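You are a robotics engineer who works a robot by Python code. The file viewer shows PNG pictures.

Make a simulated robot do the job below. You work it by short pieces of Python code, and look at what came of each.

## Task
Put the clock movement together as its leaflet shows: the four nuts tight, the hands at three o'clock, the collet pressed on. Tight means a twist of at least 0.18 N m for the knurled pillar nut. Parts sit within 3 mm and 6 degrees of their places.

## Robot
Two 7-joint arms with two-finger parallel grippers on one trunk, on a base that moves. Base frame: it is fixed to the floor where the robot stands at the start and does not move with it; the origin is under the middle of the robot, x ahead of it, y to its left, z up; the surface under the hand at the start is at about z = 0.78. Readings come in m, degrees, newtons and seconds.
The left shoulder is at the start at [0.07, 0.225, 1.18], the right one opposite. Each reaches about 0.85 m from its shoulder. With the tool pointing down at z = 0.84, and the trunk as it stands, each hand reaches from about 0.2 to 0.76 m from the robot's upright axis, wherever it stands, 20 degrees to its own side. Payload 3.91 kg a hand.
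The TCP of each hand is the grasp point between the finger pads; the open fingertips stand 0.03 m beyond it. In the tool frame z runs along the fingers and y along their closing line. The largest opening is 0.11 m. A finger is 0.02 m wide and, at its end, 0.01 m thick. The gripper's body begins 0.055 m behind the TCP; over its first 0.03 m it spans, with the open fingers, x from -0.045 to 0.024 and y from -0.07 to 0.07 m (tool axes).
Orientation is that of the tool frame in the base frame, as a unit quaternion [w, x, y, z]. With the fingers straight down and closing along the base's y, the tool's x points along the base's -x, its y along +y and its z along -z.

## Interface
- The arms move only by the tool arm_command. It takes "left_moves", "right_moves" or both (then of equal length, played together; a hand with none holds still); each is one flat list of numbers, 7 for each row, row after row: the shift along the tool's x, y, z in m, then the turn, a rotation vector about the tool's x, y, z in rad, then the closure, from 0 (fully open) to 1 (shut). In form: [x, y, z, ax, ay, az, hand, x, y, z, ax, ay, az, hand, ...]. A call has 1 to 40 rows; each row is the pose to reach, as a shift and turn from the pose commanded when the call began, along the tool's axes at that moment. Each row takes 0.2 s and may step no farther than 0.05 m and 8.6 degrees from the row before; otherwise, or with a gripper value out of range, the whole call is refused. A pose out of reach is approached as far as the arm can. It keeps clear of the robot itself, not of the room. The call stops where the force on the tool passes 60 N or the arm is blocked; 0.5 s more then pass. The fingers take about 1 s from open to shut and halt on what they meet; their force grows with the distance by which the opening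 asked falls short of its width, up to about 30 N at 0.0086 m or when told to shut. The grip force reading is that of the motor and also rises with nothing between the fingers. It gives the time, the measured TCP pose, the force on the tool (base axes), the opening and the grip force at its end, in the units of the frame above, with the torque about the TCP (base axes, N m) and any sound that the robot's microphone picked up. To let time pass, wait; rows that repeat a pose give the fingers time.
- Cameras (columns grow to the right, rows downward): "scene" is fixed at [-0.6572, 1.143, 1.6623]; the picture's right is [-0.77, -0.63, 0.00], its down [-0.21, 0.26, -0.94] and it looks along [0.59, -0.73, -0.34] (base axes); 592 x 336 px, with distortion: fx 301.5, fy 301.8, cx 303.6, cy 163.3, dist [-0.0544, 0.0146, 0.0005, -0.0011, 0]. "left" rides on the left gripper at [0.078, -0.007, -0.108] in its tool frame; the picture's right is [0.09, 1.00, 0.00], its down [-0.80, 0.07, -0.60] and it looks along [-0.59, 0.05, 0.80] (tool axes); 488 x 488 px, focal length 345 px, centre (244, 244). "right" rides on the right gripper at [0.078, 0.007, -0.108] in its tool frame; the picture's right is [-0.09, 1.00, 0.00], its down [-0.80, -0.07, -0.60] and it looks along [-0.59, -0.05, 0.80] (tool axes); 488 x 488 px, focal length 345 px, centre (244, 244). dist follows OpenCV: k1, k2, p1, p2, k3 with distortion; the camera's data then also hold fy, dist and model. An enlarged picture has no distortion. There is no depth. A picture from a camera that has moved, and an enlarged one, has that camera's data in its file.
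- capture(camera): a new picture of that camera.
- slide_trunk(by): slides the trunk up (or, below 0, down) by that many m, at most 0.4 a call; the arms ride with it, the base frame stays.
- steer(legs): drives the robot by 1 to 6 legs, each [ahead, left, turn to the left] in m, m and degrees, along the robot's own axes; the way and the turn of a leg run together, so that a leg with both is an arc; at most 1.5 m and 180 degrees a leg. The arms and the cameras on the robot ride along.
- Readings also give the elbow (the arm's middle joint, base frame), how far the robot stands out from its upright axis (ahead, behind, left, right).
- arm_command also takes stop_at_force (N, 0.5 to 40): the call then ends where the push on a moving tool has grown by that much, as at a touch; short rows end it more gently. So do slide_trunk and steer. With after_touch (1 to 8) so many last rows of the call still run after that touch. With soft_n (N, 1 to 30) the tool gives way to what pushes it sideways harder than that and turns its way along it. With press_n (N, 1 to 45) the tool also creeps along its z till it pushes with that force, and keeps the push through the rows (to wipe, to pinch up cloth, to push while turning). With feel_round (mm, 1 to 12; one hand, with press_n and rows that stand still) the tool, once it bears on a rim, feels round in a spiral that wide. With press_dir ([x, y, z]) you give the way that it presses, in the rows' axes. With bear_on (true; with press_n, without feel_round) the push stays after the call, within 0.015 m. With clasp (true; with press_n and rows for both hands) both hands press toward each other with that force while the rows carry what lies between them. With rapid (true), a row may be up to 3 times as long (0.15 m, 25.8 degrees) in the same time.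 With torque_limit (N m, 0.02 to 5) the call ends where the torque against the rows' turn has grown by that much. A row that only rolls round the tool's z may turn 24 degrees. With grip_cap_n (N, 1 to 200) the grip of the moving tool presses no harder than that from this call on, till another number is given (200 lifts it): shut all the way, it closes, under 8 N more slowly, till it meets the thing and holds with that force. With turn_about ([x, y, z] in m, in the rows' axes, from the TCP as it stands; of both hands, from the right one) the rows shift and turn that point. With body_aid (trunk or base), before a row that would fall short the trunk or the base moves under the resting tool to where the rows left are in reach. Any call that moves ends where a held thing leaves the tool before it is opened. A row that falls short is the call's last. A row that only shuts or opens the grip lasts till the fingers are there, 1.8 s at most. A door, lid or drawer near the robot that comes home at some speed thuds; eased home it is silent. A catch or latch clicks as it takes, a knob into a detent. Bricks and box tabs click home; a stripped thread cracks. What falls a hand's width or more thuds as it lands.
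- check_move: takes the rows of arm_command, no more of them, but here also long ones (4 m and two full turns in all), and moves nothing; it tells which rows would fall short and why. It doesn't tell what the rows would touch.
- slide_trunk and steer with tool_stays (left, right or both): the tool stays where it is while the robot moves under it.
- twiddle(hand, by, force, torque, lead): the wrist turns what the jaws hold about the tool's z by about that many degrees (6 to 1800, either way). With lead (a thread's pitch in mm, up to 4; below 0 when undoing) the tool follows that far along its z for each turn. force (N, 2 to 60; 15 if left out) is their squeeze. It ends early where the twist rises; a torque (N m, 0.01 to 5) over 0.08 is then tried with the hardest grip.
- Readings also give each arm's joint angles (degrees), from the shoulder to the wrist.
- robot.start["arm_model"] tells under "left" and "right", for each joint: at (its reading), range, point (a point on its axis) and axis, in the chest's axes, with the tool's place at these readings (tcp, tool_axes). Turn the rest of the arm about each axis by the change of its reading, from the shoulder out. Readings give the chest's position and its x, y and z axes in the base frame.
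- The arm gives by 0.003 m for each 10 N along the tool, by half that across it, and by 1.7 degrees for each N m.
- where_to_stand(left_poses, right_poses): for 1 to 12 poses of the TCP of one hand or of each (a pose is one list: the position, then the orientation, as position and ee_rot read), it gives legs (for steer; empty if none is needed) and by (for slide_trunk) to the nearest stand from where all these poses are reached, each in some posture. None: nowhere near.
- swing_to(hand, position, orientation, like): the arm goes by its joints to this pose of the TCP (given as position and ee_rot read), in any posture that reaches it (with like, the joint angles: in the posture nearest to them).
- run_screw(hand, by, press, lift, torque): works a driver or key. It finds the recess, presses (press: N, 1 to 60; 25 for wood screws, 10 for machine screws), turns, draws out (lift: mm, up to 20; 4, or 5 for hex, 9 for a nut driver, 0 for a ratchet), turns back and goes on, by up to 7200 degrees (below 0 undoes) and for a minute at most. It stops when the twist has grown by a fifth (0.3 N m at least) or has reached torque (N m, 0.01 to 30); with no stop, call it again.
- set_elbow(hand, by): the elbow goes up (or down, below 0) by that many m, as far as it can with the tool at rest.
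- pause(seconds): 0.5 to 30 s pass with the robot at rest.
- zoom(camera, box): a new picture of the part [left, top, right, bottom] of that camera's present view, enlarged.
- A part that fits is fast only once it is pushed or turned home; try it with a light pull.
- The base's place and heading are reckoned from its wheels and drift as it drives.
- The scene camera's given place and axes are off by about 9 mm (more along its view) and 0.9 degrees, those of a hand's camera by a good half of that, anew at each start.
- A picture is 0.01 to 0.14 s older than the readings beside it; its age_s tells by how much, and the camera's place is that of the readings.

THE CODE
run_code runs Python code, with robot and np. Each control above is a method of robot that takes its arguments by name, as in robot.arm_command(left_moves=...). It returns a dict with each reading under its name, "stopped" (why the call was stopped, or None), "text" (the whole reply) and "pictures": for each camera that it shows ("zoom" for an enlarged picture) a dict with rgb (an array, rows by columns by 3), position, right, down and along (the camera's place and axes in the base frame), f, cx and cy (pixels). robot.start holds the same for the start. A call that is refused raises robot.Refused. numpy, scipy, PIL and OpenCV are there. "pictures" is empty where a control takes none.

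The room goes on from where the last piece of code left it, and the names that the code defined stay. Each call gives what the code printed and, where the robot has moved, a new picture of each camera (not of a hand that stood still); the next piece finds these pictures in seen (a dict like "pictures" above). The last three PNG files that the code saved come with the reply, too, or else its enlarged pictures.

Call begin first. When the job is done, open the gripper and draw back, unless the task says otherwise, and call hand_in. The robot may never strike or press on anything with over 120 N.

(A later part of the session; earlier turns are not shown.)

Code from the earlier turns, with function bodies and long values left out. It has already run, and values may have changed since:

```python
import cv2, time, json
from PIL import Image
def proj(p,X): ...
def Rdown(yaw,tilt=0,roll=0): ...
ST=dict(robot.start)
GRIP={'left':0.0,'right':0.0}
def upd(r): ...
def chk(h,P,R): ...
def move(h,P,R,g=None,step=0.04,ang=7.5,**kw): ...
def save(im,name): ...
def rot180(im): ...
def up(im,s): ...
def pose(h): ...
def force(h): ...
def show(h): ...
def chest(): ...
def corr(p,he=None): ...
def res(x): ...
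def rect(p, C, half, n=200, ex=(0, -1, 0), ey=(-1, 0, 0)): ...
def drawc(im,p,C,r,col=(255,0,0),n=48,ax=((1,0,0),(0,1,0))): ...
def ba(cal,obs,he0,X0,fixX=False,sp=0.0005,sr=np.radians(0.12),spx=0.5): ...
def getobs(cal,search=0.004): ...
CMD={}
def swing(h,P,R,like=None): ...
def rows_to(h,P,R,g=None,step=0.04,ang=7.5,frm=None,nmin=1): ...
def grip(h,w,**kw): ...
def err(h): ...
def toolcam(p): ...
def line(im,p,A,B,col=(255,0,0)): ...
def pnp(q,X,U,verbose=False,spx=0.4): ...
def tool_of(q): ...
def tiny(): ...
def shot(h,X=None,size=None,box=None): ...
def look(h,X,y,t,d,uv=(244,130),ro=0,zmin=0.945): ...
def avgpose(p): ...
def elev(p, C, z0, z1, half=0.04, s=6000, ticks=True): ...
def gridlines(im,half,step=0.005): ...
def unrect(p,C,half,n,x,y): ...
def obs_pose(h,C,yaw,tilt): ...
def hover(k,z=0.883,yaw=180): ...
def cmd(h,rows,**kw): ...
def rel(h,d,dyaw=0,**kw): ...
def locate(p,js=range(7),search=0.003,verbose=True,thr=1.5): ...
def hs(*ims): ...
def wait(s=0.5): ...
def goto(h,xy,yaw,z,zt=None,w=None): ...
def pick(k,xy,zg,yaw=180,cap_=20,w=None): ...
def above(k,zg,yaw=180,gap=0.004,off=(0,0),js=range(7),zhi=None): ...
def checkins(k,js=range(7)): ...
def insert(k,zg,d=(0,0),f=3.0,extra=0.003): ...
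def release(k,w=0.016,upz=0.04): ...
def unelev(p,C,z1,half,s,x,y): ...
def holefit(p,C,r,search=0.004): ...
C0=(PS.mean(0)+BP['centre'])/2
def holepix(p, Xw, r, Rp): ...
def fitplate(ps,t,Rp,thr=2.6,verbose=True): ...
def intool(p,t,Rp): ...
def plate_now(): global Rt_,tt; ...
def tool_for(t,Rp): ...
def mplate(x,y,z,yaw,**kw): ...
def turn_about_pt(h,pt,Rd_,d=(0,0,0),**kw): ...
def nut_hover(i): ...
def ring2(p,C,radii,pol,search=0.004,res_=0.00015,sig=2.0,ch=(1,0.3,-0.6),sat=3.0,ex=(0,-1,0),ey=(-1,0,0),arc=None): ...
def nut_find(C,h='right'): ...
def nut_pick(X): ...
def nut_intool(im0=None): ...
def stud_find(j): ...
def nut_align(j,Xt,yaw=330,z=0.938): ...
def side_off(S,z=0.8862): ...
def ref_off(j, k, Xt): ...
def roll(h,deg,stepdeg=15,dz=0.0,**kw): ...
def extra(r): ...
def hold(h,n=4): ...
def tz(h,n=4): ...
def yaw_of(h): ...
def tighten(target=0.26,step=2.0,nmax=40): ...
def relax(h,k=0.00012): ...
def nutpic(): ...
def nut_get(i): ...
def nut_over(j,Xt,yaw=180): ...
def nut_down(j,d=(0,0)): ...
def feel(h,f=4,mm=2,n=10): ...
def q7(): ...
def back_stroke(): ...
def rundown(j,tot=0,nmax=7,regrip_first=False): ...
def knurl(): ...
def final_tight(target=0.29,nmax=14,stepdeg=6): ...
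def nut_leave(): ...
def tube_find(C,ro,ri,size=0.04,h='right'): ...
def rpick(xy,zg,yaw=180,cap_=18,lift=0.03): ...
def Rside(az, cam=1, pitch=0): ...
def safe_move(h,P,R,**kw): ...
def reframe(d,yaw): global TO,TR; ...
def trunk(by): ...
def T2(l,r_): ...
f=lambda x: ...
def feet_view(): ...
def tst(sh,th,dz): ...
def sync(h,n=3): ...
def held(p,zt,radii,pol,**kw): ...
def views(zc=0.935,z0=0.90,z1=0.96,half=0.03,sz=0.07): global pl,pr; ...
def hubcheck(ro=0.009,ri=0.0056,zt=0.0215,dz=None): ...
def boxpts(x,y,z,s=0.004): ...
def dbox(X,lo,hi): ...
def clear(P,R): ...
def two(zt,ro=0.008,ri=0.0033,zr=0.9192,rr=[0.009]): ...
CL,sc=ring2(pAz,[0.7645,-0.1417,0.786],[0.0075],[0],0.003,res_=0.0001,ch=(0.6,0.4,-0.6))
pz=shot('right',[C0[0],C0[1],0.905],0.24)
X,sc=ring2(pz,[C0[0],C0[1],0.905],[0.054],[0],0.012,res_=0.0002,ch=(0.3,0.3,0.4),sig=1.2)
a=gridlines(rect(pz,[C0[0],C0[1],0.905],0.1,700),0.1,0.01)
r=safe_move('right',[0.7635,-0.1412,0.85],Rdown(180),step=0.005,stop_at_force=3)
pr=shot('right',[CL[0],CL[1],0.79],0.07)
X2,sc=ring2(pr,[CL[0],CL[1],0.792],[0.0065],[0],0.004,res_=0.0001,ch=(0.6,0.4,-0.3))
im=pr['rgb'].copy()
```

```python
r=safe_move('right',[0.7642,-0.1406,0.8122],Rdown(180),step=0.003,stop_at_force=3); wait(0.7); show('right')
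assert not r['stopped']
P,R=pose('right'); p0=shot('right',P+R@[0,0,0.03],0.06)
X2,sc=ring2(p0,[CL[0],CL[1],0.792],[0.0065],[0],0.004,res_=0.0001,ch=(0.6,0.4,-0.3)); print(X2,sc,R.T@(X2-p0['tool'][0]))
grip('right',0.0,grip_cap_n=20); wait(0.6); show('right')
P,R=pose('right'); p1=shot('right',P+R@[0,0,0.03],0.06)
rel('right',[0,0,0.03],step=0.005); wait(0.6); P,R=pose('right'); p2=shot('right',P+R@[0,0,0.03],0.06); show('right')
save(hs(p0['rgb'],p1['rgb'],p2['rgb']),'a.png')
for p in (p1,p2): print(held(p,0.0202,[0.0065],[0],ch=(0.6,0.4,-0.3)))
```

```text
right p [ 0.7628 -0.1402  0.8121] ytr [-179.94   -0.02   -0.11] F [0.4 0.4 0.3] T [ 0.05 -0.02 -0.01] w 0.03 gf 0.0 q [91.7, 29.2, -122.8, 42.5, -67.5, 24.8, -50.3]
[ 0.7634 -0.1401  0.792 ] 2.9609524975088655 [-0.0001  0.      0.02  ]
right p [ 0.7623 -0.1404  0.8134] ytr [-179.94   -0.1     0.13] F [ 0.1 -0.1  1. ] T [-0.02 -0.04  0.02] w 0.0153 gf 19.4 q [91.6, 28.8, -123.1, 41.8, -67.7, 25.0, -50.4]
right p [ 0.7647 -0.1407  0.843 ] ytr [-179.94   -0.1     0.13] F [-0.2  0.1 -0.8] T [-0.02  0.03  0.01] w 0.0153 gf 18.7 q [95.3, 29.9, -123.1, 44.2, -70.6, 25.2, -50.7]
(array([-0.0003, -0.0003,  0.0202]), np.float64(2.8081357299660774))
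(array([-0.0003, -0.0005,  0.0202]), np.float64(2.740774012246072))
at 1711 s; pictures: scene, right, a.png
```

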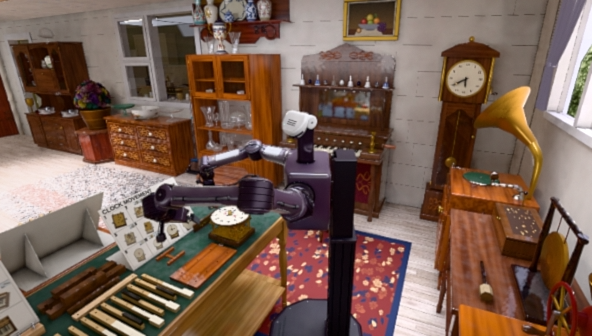

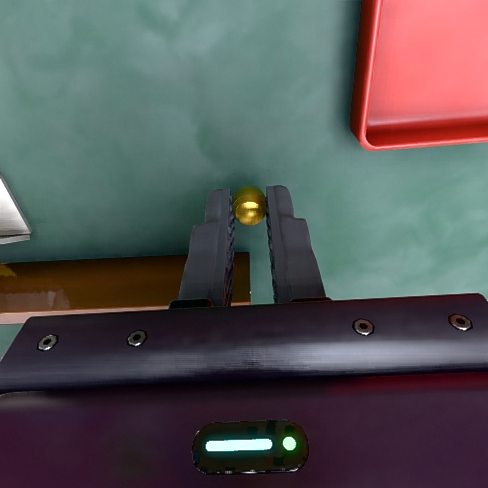

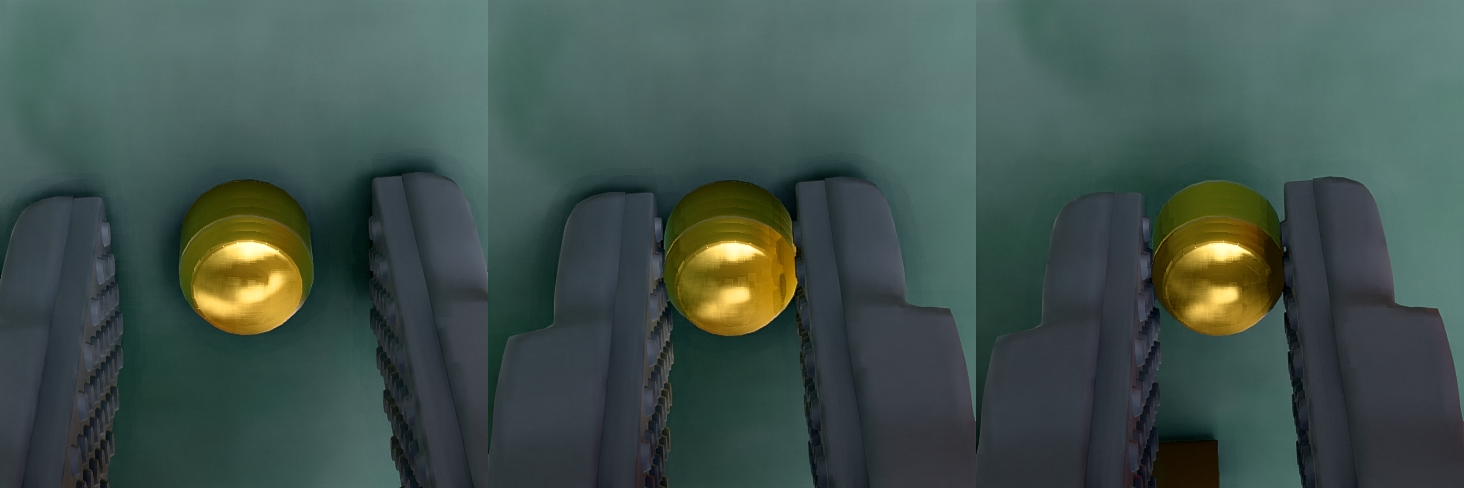

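```python
P,R=CMD['right']
safe_move('right',[P[0]-0.02,P[1],0.93],R,step=0.012)
safe_move('right',[0.68,-0.141,1.0],R,step=0.02)
safe_move('right',[C0[0],C0[1],1.0],Rdown(112),step=0.02,ang=6); wait(0.6); sync('right',1); show('right')
PL=np.array([C0[0],C0[1],0.94])-0.175*np.array([np.cos(np.radians(-68)),np.sin(np.radians(-68)),0])+0.007*np.array([np.cos(np.radians(22)),np.sin(np.radians(22)),0])
safe_move('left',[PL[0],PL[1],1.06],Rdown(292,48),step=0.025)
safe_move('left',PL,Rdown(292,48),step=0.015); wait(0.6); show('left')
safe_move('right',[C0[0],C0[1],0.974],Rdown(112),step=0.003,stop_at_force=3); wait(0.8); show('right')
views(0.935,0.905,0.965,0.03,0.06)
```

```text
right sync [0.5089 0.0041 0.9993] [0. 0. 0.]
right p [0.5089 0.0041 0.9993] ytr [112.02   0.26  -0.  ] F [0.2 0.  0.7] T [ 0.02 -0.01 -0.01] w 0.0153 gf 19.2 q [130.3, 34.0, -119.6, 112.1, -71.6, 28.4, 74.3]
left p [0.4528 0.1665 0.9388] ytr [-67.91  47.97   0.02] F [ 0.4  1.2 -0.9] T [-0.    0.02  0.02] w 0.1097 gf 0.0 q [-55.5, 139.2, 37.0, 115.1, -6.0, 25.1, 82.3]
right p [0.5102 0.0009 0.9777] ytr [112.02  -0.31   0.1 ] F [ 0.2 -0.5  1.3] T [ 0.02 -0.01  0.02] w 0.0153 gf 19.3 q [127.5, 33.9, -120.7, 112.4, -70.1, 25.1, 74.6]
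at 1728 s; pictures: scene, right, left, a.png
```

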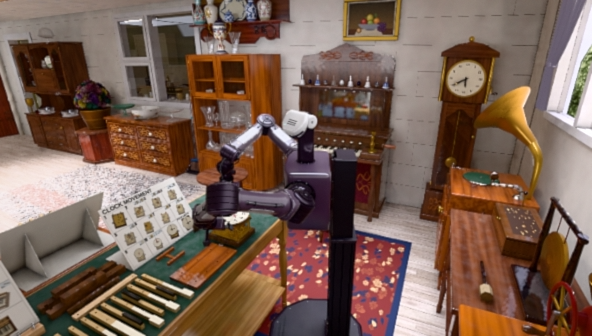

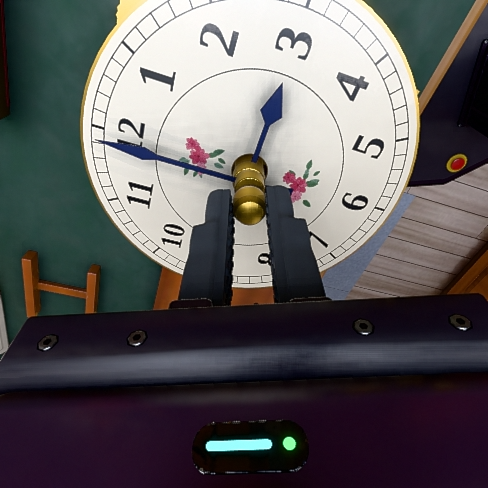

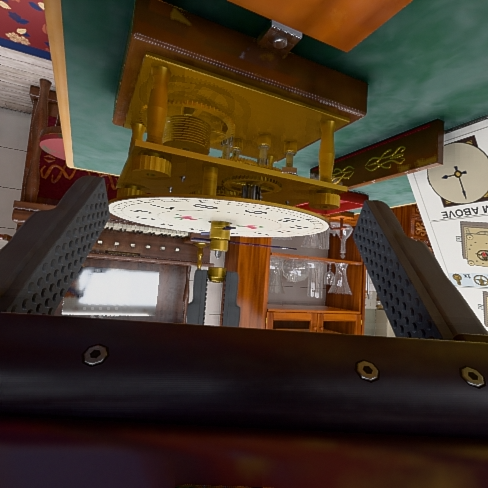

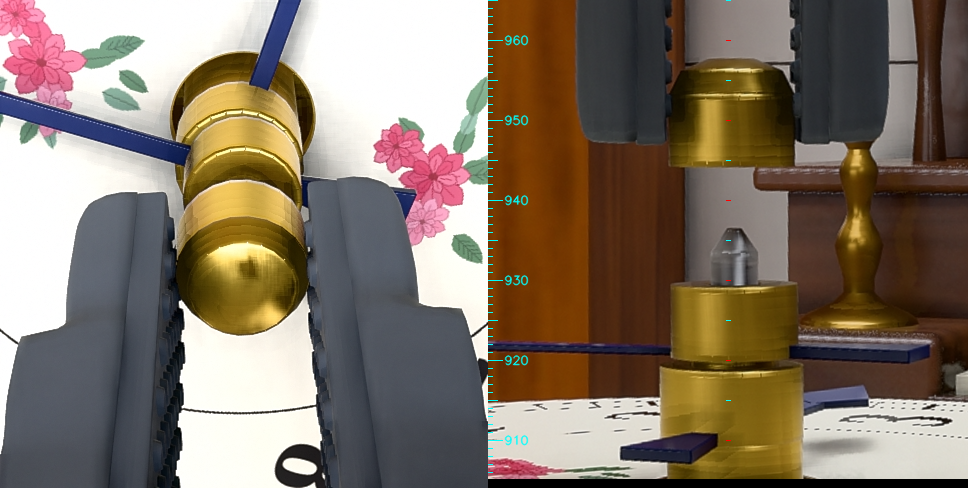

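```python
def frontfit(zs,rs,guess):
    # zs: heights, rs: radii; fit by drawing
    im=up(pr['rgb'],2).copy(); p2=dict(pr); p2['f']=pr['f']*2; p2['cx']=pr['cx']*2; p2['cy']=pr['cy']*2
    if 'fy' in p2: p2['fy']=pr['fy']*2
    for z,r_ in zip(zs,rs): drawc(im,p2,[guess[0],guess[1],z],r_,(255,0,0) if z>0.9305 else (0,255,255))
    return im
Xh,sc=ring2(pr,np.array([C0[0],C0[1],0.9533]),[0.008],[0],0.004,res_=0.0001,ch=(0.5,0.4,-0.2)); print(Xh,sc)
im=frontfit([0.9533,0.9443,0.9296,0.9206,0.9196,0.9106],[0.008]*4+[0.009]*2,Xh); save(hs(im[:750,250:750],up(pr['rgb'],2)[:750,250:750]),'b.png')
```

```text
[0.5106 0.0009 0.9533] 2.5324633488390527
at 1728 s; pictures: b.png
```

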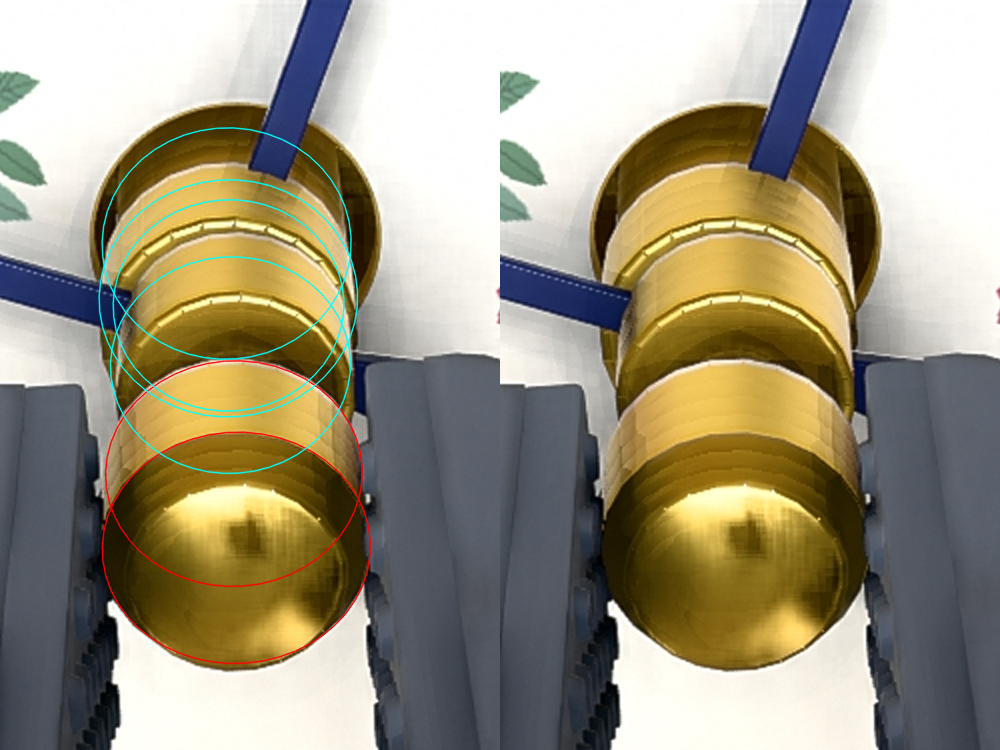

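```python
P,R=CMD['right']
rel('right',R@[-0.0026,0.0002,0]+[0,0,-0.0055],step=0.001,stop_at_force=2.5); wait(0.8); show('right')
views(0.935,0.905,0.965,0.03,0.06)
Xh,sc=ring2(pr,np.array([C0[0],C0[1],0.9478]),[0.008],[0],0.004,res_=0.0001,ch=(0.5,0.4,-0.2)); print(Xh,sc)
im=frontfit([0.9478,0.9388,0.9296,0.9206,0.9196,0.9106],[0.008]*4+[0.009]*2,Xh); save(hs(im[:750,250:750],up(pr['rgb'],2)[:750,250:750]),'b.png')
```

```text
right p [0.509  0.0016 0.9715] ytr [112.02  -0.31   0.1 ] F [-0.   0.2 -0.1] T [-0.01  0.    0.02] w 0.0153 gf 19.6 q [127.5, 33.3, -121.8, 112.8, -68.7, 24.8, 75.4]
[0.5093 0.0022 0.9478] 2.4805279950454375
at 1731 s; pictures: scene, right, a.png, b.png
```

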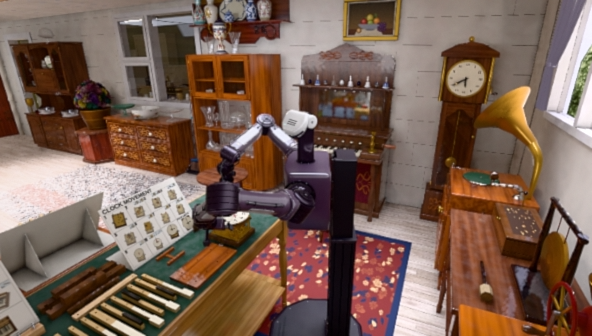

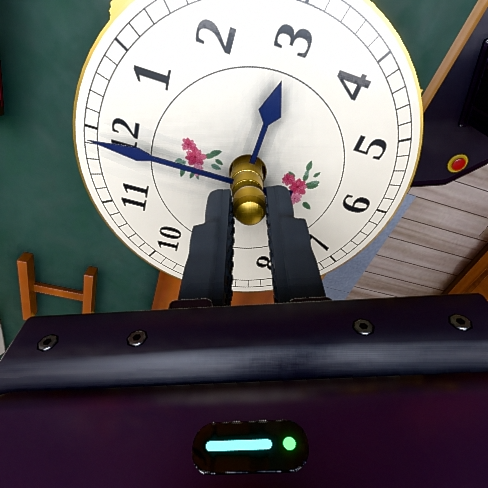

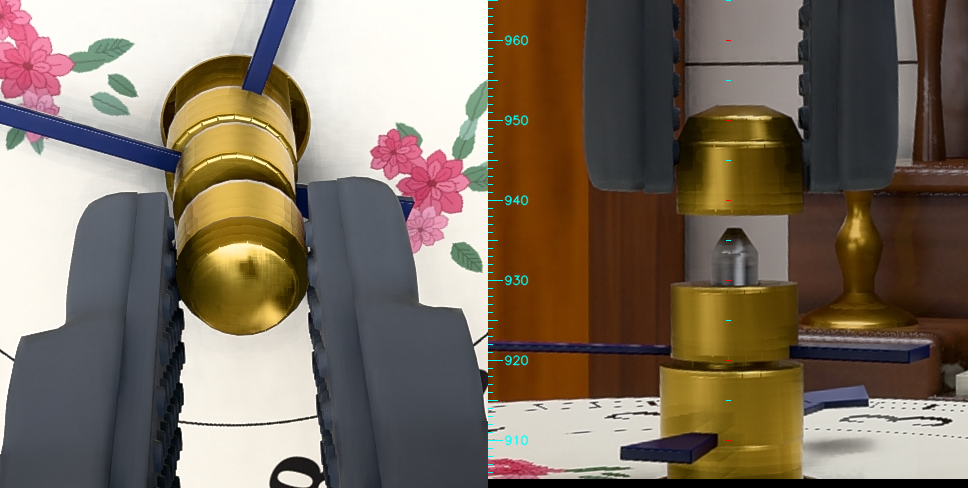

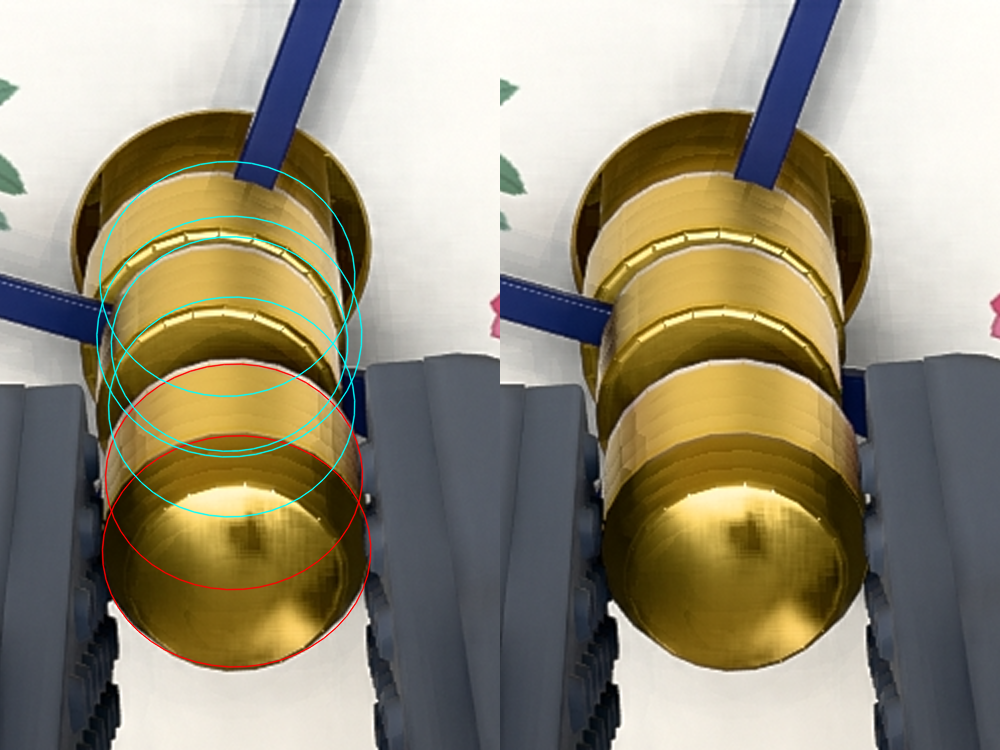

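```python
P,R=CMD['right']
rel('right',R@[-0.0005,-0.0006,0]+[0,0,-0.0005],step=0.0005); wait(0.6)
views(0.935,0.905,0.965,0.03,0.06); a0=np.array(Image.open('a.png'))
r=rel('right',[0,0,-0.0095],step=0.0004,stop_at_force=3); wait(0.6); show('right')
views(0.935,0.905,0.965,0.03,0.06); a1=np.array(Image.open('a.png')); save(np.vstack([a0,a1]),'a.png')
```

```text
STOPPED: stopped in row 24 (right hand): the force on the tool changed by as much as was asked; the commanded pose now lies on the row's line, as far along as the tool g
right p [0.5099 0.0027 0.9613] ytr [112.02  -0.31   0.1 ] F [ 0.5 -0.4  1.3] T [ 0.03 -0.01 -0.03] w 0.0153 gf 19.0 q [126.3, 33.1, -122.0, 112.7, -68.1, 23.5, 75.6]
at 1738 s; pictures: scene, right, a.png
```

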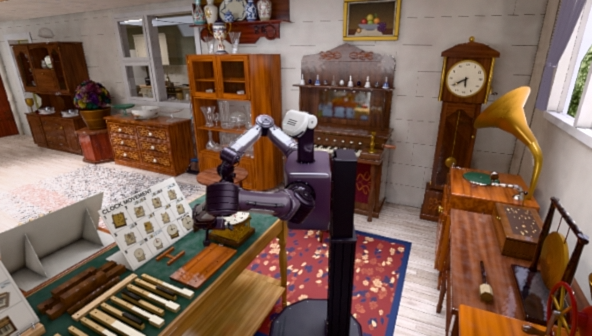

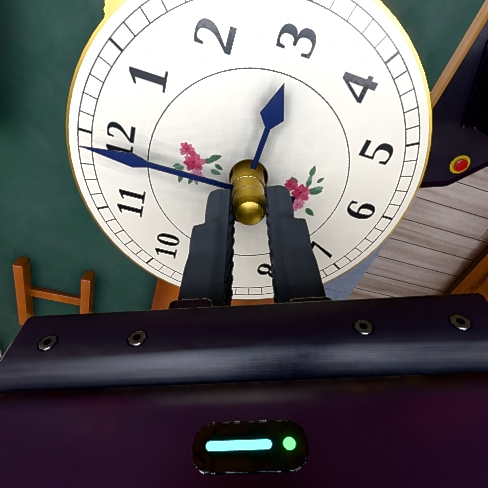

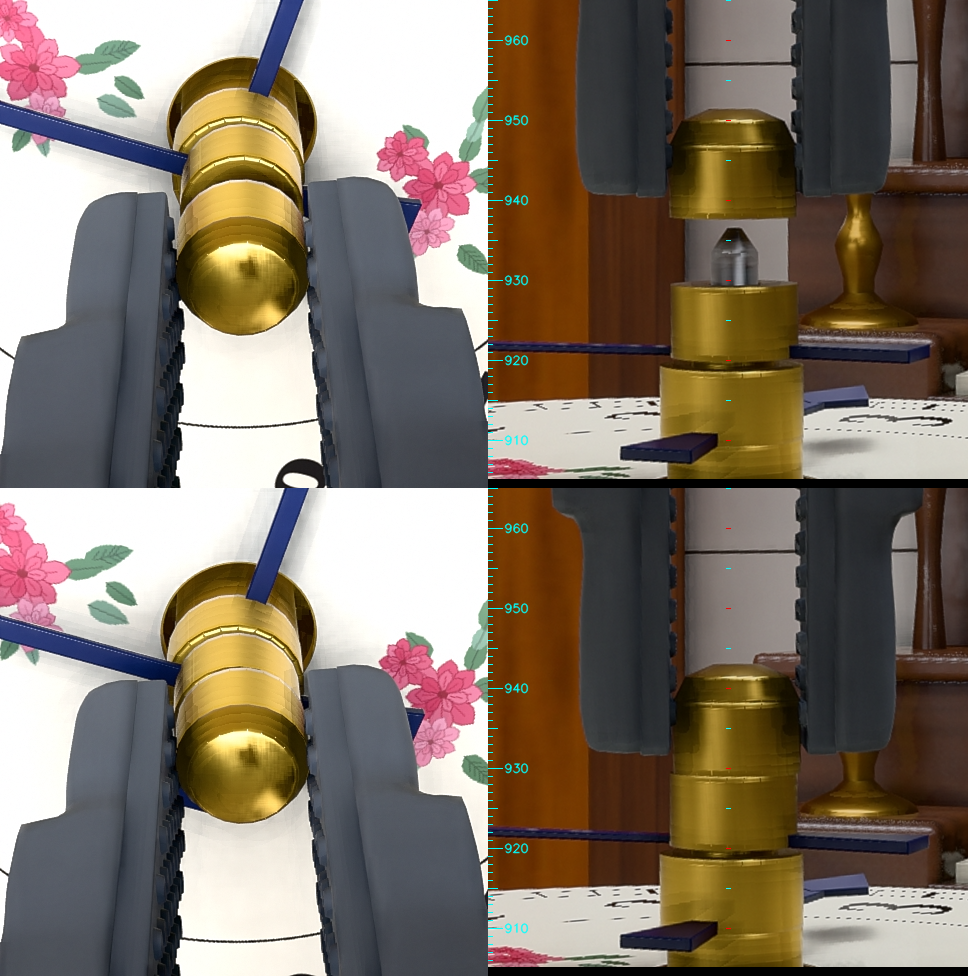

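```python
r=cmd('right',[[0,0,0,0,0,0,GRIP['right']]]*12,press_n=15); print(extra(r)); show('right')
views(0.935,0.905,0.965,0.03,0.06); wait(0.5); show('right')
```

```text
>> heard: snap
left_mean force: [-0.17, -0.1, -0.05]
right_mean force: [-0.91, -1.13, 12.75]
right joints allow a turn about the tool's z of: [100.0, -260.0]
heard: snap
right p [0.5085 0.0028 0.9592] ytr [112.02  -0.31  -0.15] F [-2.2 -1.1 15.6] T [-0.04  0.03 -0.04] w 0.0154 gf 16.8 q [125.7, 33.1, -122.1, 112.4, -67.8, 22.8, 75.5]
right p [0.5085 0.0028 0.9592] ytr [112.02  -0.31  -0.15] F [-1.8 -0.3 14.5] T [-0.01  0.02  0.01] w 0.0154 gf 17.1 q [125.7, 33.1, -122.1, 112.4, -67.8, 22.8, 75.4]
at 1741 s; pictures: scene, right, a.png
```

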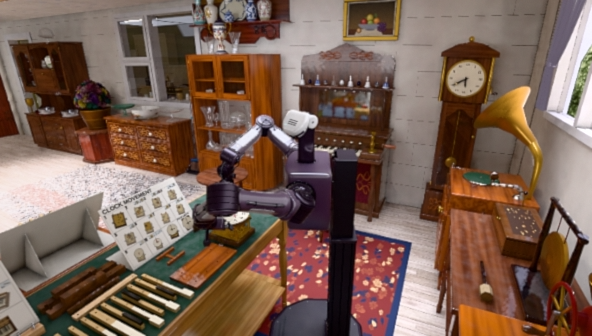

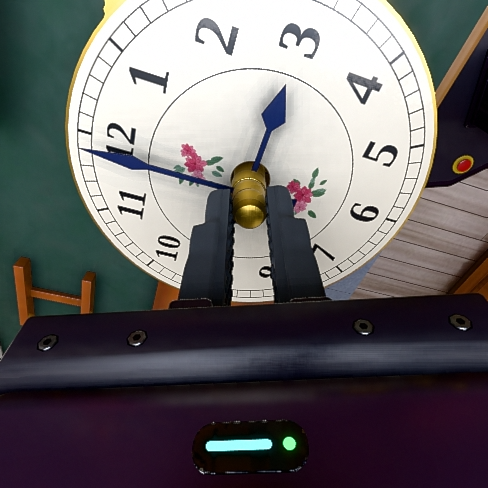

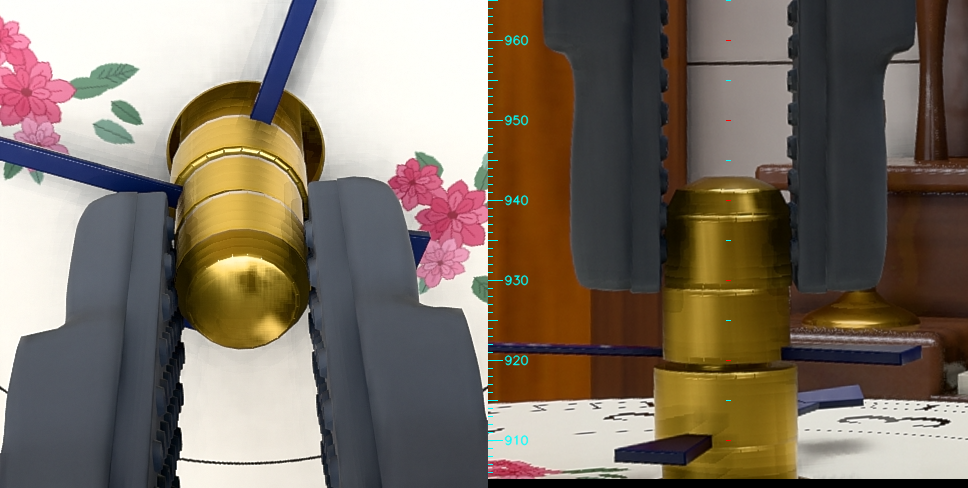

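```python
for i in range(14):
    r=cmd('right',[[0,0,-0.0005,0,0,0,GRIP['right']]]*3); F=force('right'); print(i,F.round(1),pose('right')[0].round(4),ST['right_width'])
    if F[2]<-2.5: break
views(0.935,0.905,0.965,0.03,0.06)
```

```text
0 [-1.1 -0.3 12.8] [0.5085 0.0027 0.9592] 0.0154
1 [-1.7 -0.7 13.2] [0.5086 0.0027 0.9592] 0.0154
2 [-0.9  0.4 10.3] [0.5086 0.0027 0.9592] 0.0154
3 [-1.  -0.7  7.7] [0.5086 0.0028 0.9593] 0.0154
4 [-1.4 -0.6  8. ] [0.5085 0.0028 0.9593] 0.0154
5 [-1.4 -1.   8.2] [0.5085 0.0028 0.9593] 0.0154
6 [-0.4 -0.5  6.4] [0.5087 0.0029 0.9593] 0.0154
7 [-0.1 -0.3  5.9] [0.5087 0.0029 0.9593] 0.0154
8 [-0.2 -0.5  4.2] [0.5088 0.0029 0.9595] 0.0154
9 [-0.2 -0.9  4.3] [0.5087 0.0028 0.9595] 0.0154
10 [-0.7  0.8  0.5] [0.5088 0.0027 0.9595] 0.0154
11 [-0.6  0.5  0.2] [0.5097 0.0028 0.959 ] 0.0154
12 [ 0.5  0.5 -0.5] [0.5097 0.0028 0.9592] 0.0154
13 [ 0.2  1.1 -1.9] [0.5097 0.0028 0.9595] 0.0154
at 1751 s; pictures: scene, a.png
```

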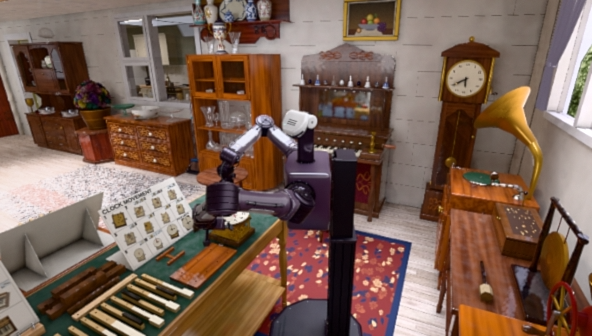

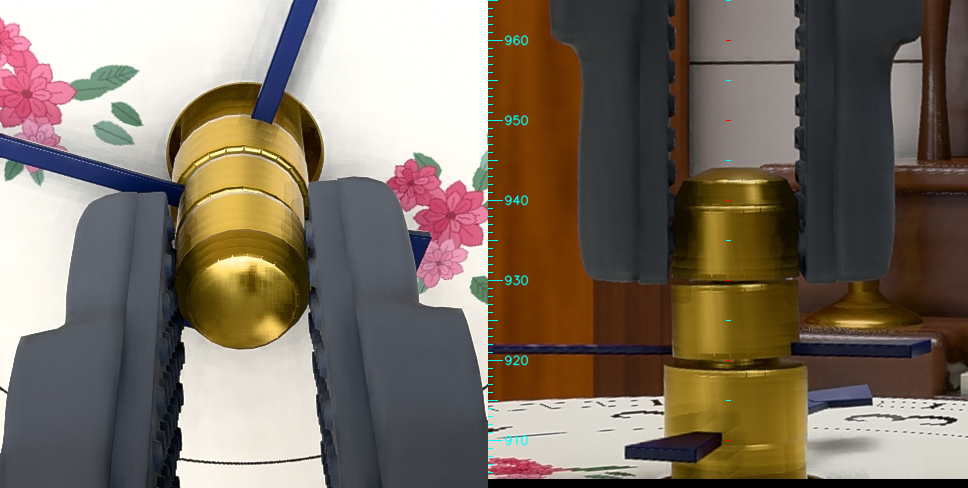

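```python
for i in range(4):
    r=cmd('right',[[0,0,-0.0005,0,0,0,GRIP['right']]]*6); F=force('right'); print(i,F.round(1),pose('right')[0].round(4),extra(r).replace('\n',' | ')[:160])
    if F[2]<-3.0: break
views(0.935,0.905,0.965,0.03,0.06)
```

```text
0 [-1.9 -0.1 -1.9] [0.51   0.0028 0.9595] left_mean force: [0.18, 0.16, -0.12] | right_mean force: [-1.95, -0.28, -1.92] | right joints allow a turn about the tool's z of: [100.0, -260.0]
1 [-0.3  0.6 -5.2] [0.5099 0.0027 0.9595] left_mean force: [0.13, 0.0, -0.12] | right_mean force: [-1.09, 0.28, -5.04] | right joints allow a turn about the tool's z of: [100.0, -260.0]
at 1753 s; pictures: scene, a.png
```

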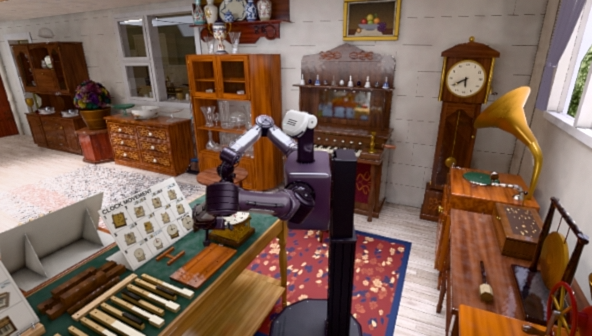

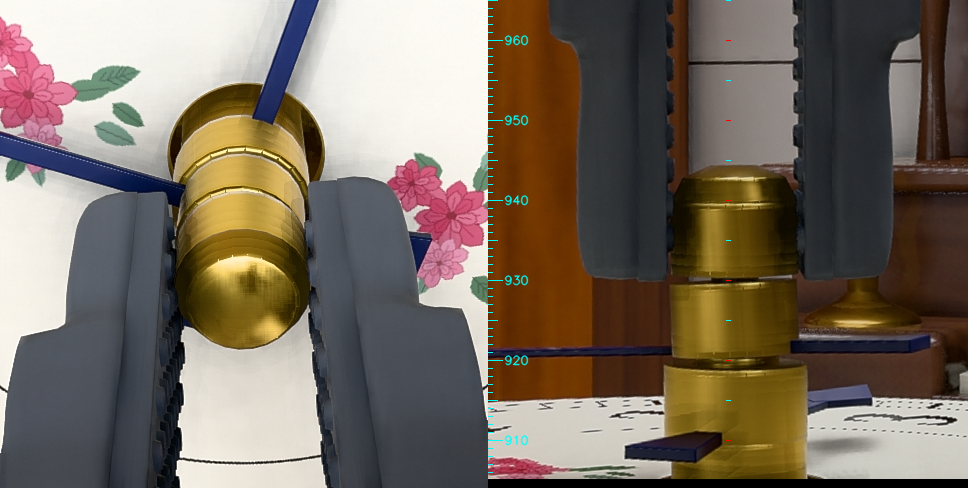

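```python
for i in range(10):
    r=cmd('right',[[0,0,0.0005,0,0,0,GRIP['right']]]*3); F=force('right'); print(i,F.round(1),pose('right')[0].round(4))
    if F[2]>2.0: break
views(0.935,0.905,0.965,0.03,0.06); a0=np.array(Image.open('a.png'))
grip('right',0.03); wait(0.6); CMD['right']=pose('right'); show('right')
rel('right',[0,0,0.02],step=0.003); rel('right',[0,0,0.04],step=0.012); wait(0.8); show('right')
views(0.935,0.905,0.965,0.03,0.06); a1=np.array(Image.open('a.png')); save(np.vstack([a0,a1]),'a.png')
```

```text
0 [-0.3  0.8 -2.4] [0.5098 0.0026 0.9595]
1 [-0.6  0.4 -2.3] [0.5098 0.0026 0.9595]
2 [ 0.9  0.1 -0.4] [0.5094 0.0028 0.9575]
3 [0.4 0.8 0.3] [0.5094 0.0028 0.9575]
4 [0.2 0.  0.9] [0.5094 0.0028 0.9575]
5 [ 0.8 -0.1  4.3] [0.5094 0.0027 0.9575]
right p [0.5092 0.0034 0.9585] ytr [112.02  -0.36  -0.05] F [ 0.3 -0.4  0.5] T [ 0.03 -0.01  0.01] w 0.0302 gf 0.1 q [125.6, 33.3, -121.9, 112.8, -68.1, 22.7, 75.7]
right p [0.5096 0.0016 1.0197] ytr [112.02  -0.36  -0.05] F [-0.6  0.3 -0.2] T [-0.03 -0.01  0.03] w 0.0302 gf 0.0 q [133.7, 33.0, -120.6, 111.7, -71.9, 31.4, 74.0]
at 1763 s; pictures: scene, right, a.png
```

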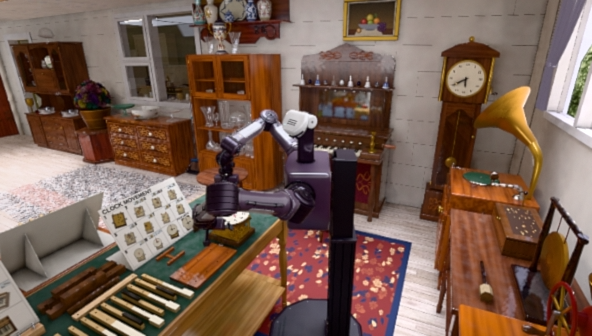

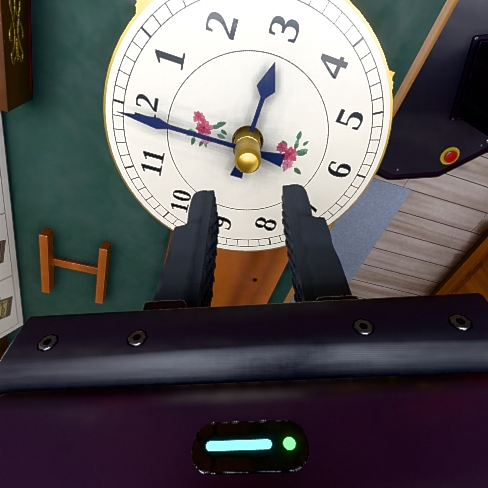

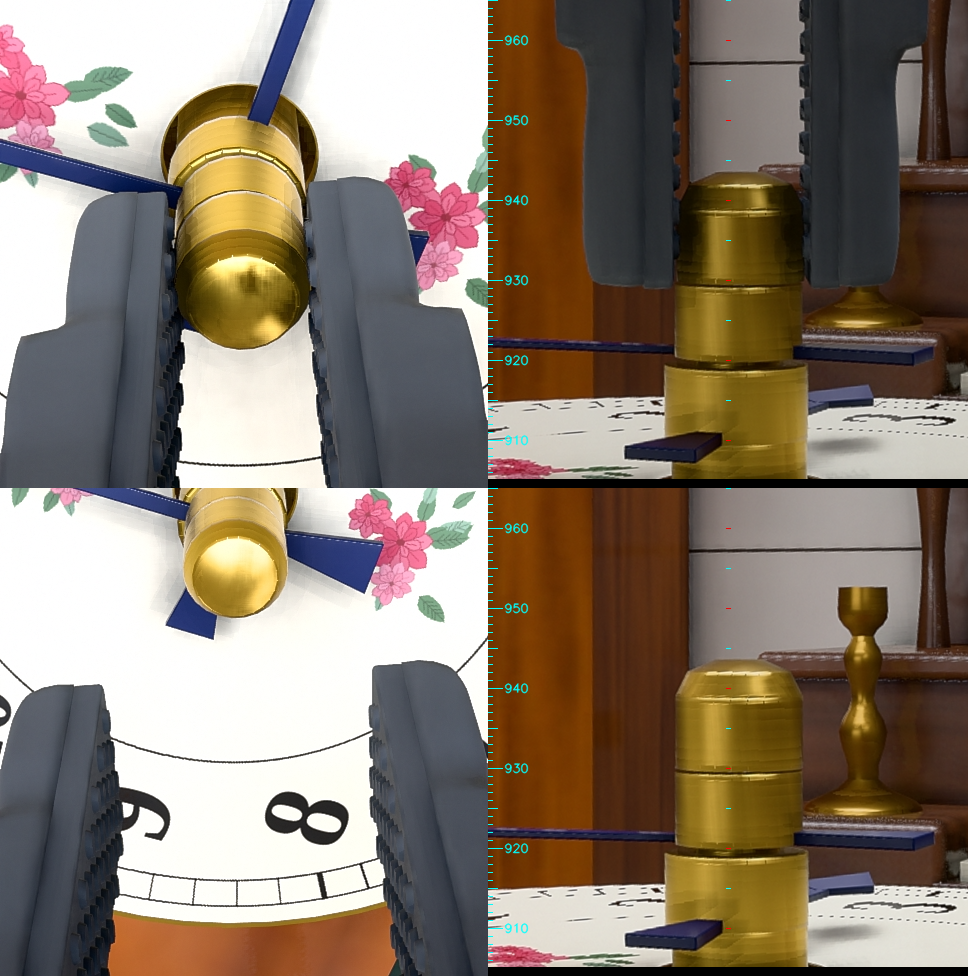

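```python
safe_move('right',[0.535,0.0,1.07],Rdown(180),step=0.02,ang=6); wait(1.0); show('right')
pz=shot('right',[C0[0],C0[1],0.905],0.23)
a=gridlines(rect(pz,[C0[0],C0[1],0.905],0.1,800),0.1,0.01); save(a,'a.png')
def heading(p,z,h0,r0,r1):
    # centre line of a blade on its own plane
    d=np.array([np.cos(np.radians(h0)),np.sin(np.radians(h0)),0]); n=np.array([-d[1],d[0],0])
    rs=np.linspace(r0,r1,40); ts=np.linspace(-0.008,0.008,161); off=[]
    for r_ in rs:
        X=np.array([C0[0],C0[1],z])+r_*d+ts[:,None]*n; uv=(proj(p,X)-0.5).astype(np.float32)
        c=cv2.remap(np.ascontiguousarray(p['rgb']),uv[None,:,0],uv[None,:,1],cv2.INTER_LINEAR)[0].astype(float)
        w=(c[:,2]-c[:,0]>25).astype(float); off.append((w@ts)/w.sum() if w.sum()>5 else np.nan)
    off=np.array(off); ok=np.isfinite(off); k=np.polyfit(rs[ok],off[ok],1); return h0+np.degrees(np.arctan(k[0])),ok.sum()
print('minute',heading(pz,0.9215,0,0.015,0.078),'hour',heading(pz,0.9115,-90,0.013,0.047))
pl=shot('left',[C0[0],C0[1],0.86],0.22); save(up(rot180(pl['rgb']),2),'b.png')
```

```text
right p [ 0.5353 -0.0007  1.0705] ytr [179.82  -0.21   0.14] F [0.7 0.4 0.3] T [-0.01  0.01 -0.01] w 0.0302 gf 0.0 q [144.4, 28.3, -129.5, 105.0, -68.5, 42.3, 0.6]
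minute (np.float64(0.9695559437349774), np.int64(39)) hour (np.float64(-90.26479586188199), np.int64(40))
at 1767 s; pictures: scene, right, a.png, b.png
```

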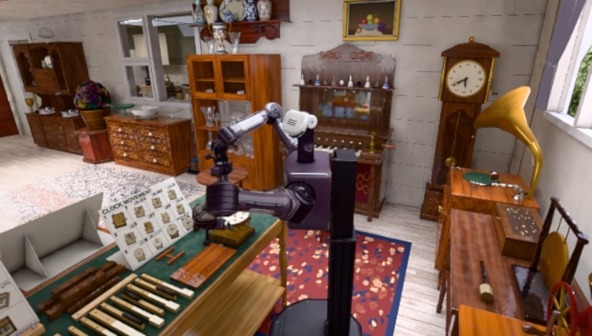

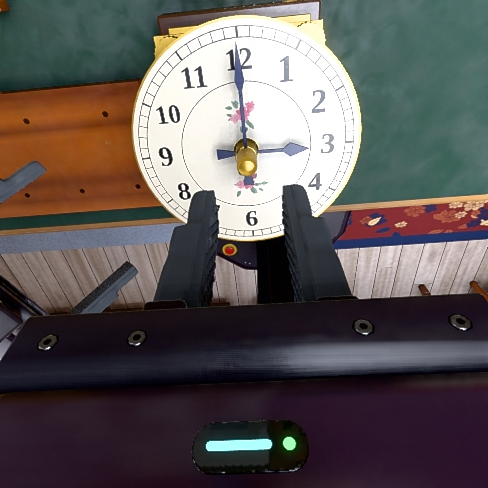

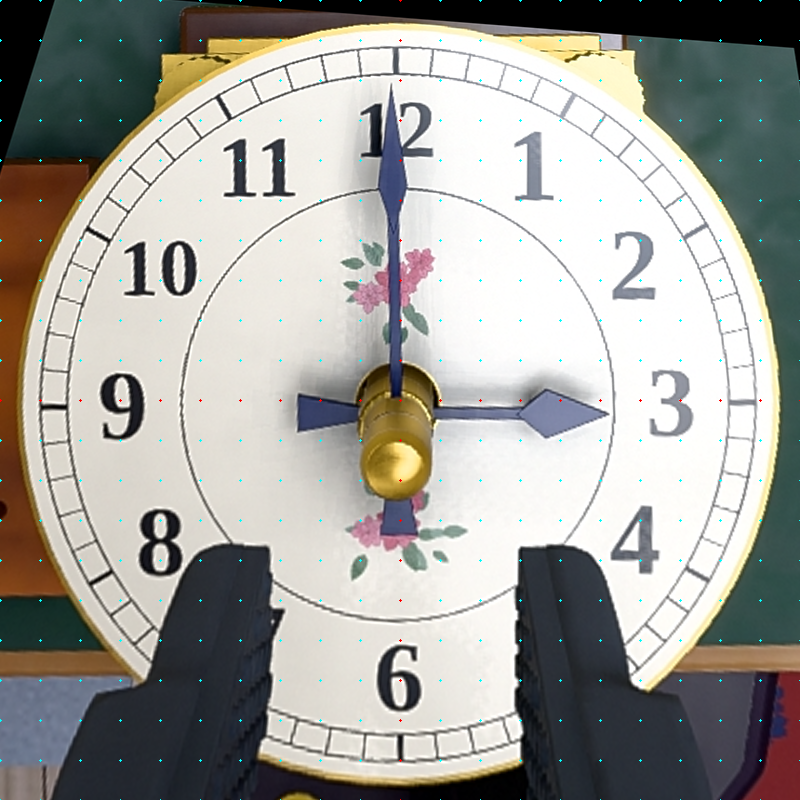

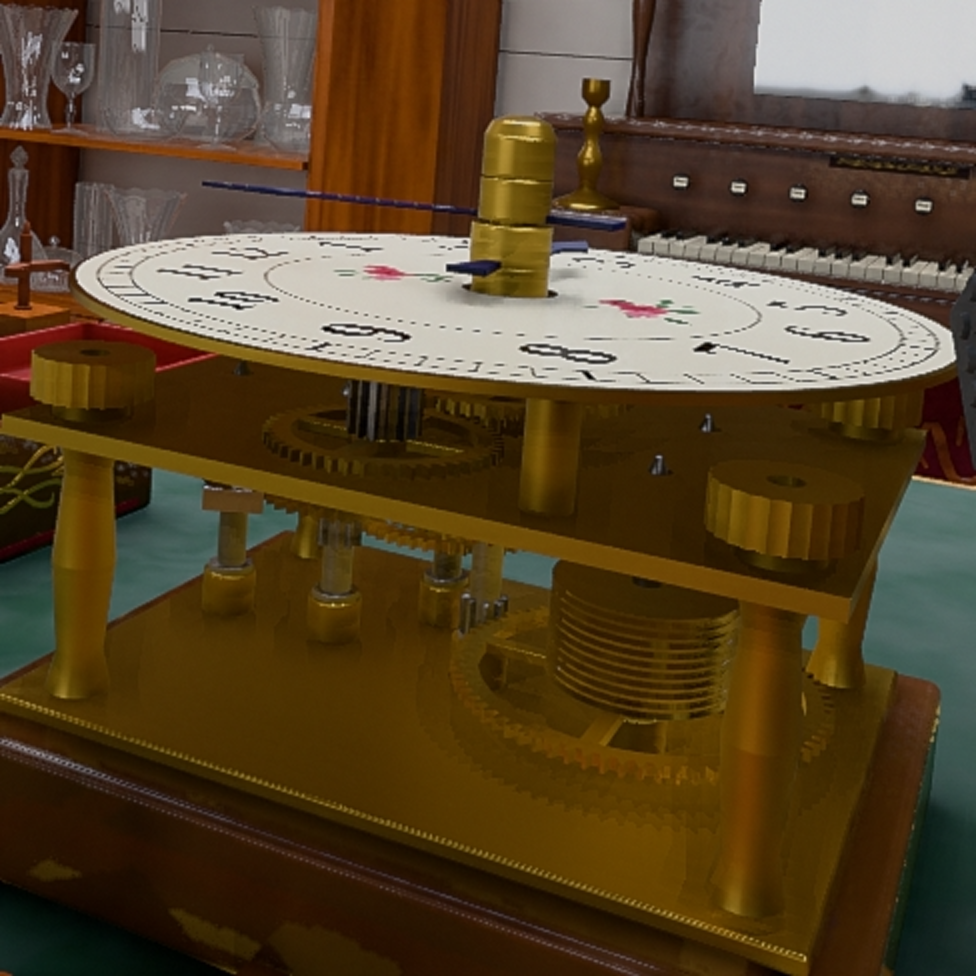

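```python
P,R=CMD['left']; safe_move('left',[P[0],P[1]+0.03,1.08],R,step=0.02)
grip('right',0.11,grip_cap_n=200)
safe_move('right',[0.52,-0.22,1.10],Rdown(180),step=0.025)
for yw in (345,330,315):
    t=chk('left',[0.47,0.25,1.10],Rdown(yw,48)); print(yw,t[:120])
    if 'every row' in t: move('left',[0.47,0.25,1.10],Rdown(yw,48),step=0.02,ang=6); break
wait(0.8); show('left'); show('right')
pl=shot('left'); save(up(rot180(pl['rgb']),2),'a.png')
```

```text
Traceback (most recent call last):
  File "code186", line 3, in <module>
    safe_move('right',[0.52,-0.22,1.10],Rdown(180),step=0.025)
    ~~~~~~~~~^^^^^^^^^^^^^^^^^^^^^^^^^^^^^^^^^^^^^^^^^^^^^^^^^
  File "code121", line 4, in safe_move
    if 'every row' not in t: raise RuntimeError('not in reach: '+t[:300])
                             ^^^^^^^^^^^^^^^^^^^^^^^^^^^^^^^^^^^^^^^^^^^^
RuntimeError: not in reach: right hand would fall short: row 6 (row 6: joint 3, 5 at its end (1 is at the shoulder); short by 0.036 m and 0.0 degrees; another posture of the arm reaches the last pose; with body_aid the robot looks for a place from which the rows are in reach)
at 1770 s; pictures: scene, right, left
```

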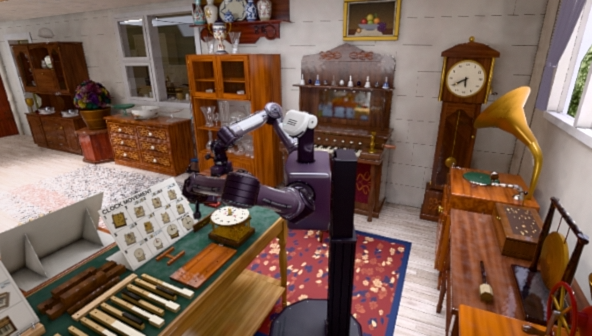

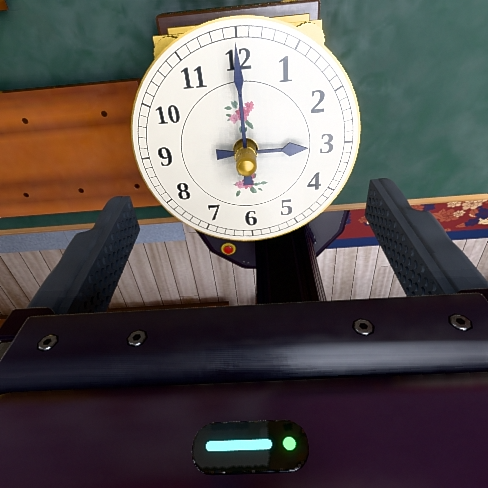

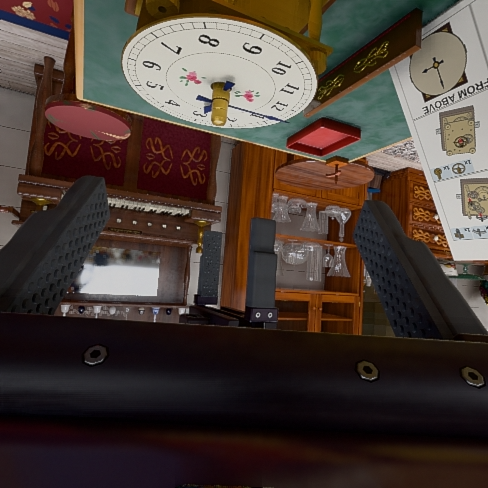

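```python
safe_move('right',[0.60,-0.20,1.10],Rdown(180),step=0.025)
for yw in (345,330,315):
    t=chk('left',[0.47,0.25,1.10],Rdown(yw,48)); print(yw,t[:120])
    if 'every row' in t: move('left',[0.47,0.25,1.10],Rdown(yw,48),step=0.02,ang=6); break
wait(0.8); show('left'); show('right')
pl=shot('left'); save(up(rot180(pl['rgb']),2),'a.png')
```

```text
Traceback (most recent call last):
  File "code187", line 1, in <module>
    safe_move('right',[0.60,-0.20,1.10],Rdown(180),step=0.025)
    ~~~~~~~~~^^^^^^^^^^^^^^^^^^^^^^^^^^^^^^^^^^^^^^^^^^^^^^^^^
  File "code121", line 4, in safe_move
    if 'every row' not in t: raise RuntimeError('not in reach: '+t[:300])
                             ^^^^^^^^^^^^^^^^^^^^^^^^^^^^^^^^^^^^^^^^^^^^
RuntimeError: not in reach: right hand would fall short: row 6 (row 6: joint 3, 5 at its end (1 is at the shoulder); short by 0.008 m and 0.0 degrees; another posture of the arm reaches the last pose; with body_aid the robot looks for a place from which the rows are in reach)
at 1770 s; pictures: scene
```

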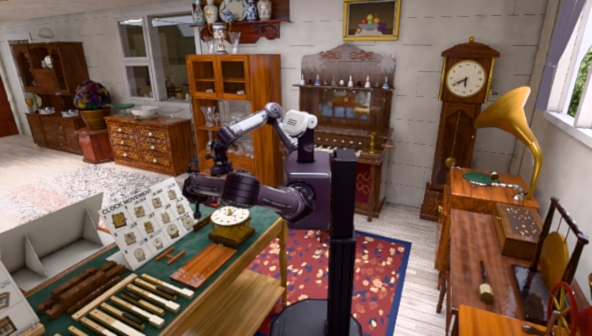

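```python
for Pk,yk in (([0.59,-0.18,1.055],180),([0.59,-0.14,1.06],185),([0.58,-0.1,1.06],180)):
    t=chk('right',Pk,Rdown(yk)); print(Pk,t[:100])
    if 'every row' in t: move('right',Pk,Rdown(yk),step=0.025); break
for yw in (345,330,315):
    t=chk('left',[0.47,0.25,1.10],Rdown(yw,48)); print(yw,t[:120])
    if 'every row' in t: move('left',[0.47,0.25,1.10],Rdown(yw,48),step=0.02,ang=6); break
wait(0.8); show('left'); show('right')
pl=shot('left'); save(up(rot180(pl['rgb']),2),'a.png')
```

```text
[0.59, -0.18, 1.055] every row is in reach
345 every row is in reach
left p [0.4719 0.2493 1.0997] ytr [-14.93  48.01  -0.16] F [-0.2 -0.1  0.1] T [ 0.04 -0.02 -0.02] w 0.1097 gf 0.1 q [-25.0, 130.3, 41.9, 128.6, -33.0, 3.1, 133.0]
right p [ 0.5915 -0.1826  1.0561] ytr [179.95   0.26   0.2 ] F [ 0.4  0.5 -0.6] T [ 0.    0.01 -0.02] w 0.1098 gf 0.0 q [154.2, 50.1, -147.7, 105.1, -79.0, 34.6, -29.3]
at 1775 s; pictures: scene, right, left, a.png
```

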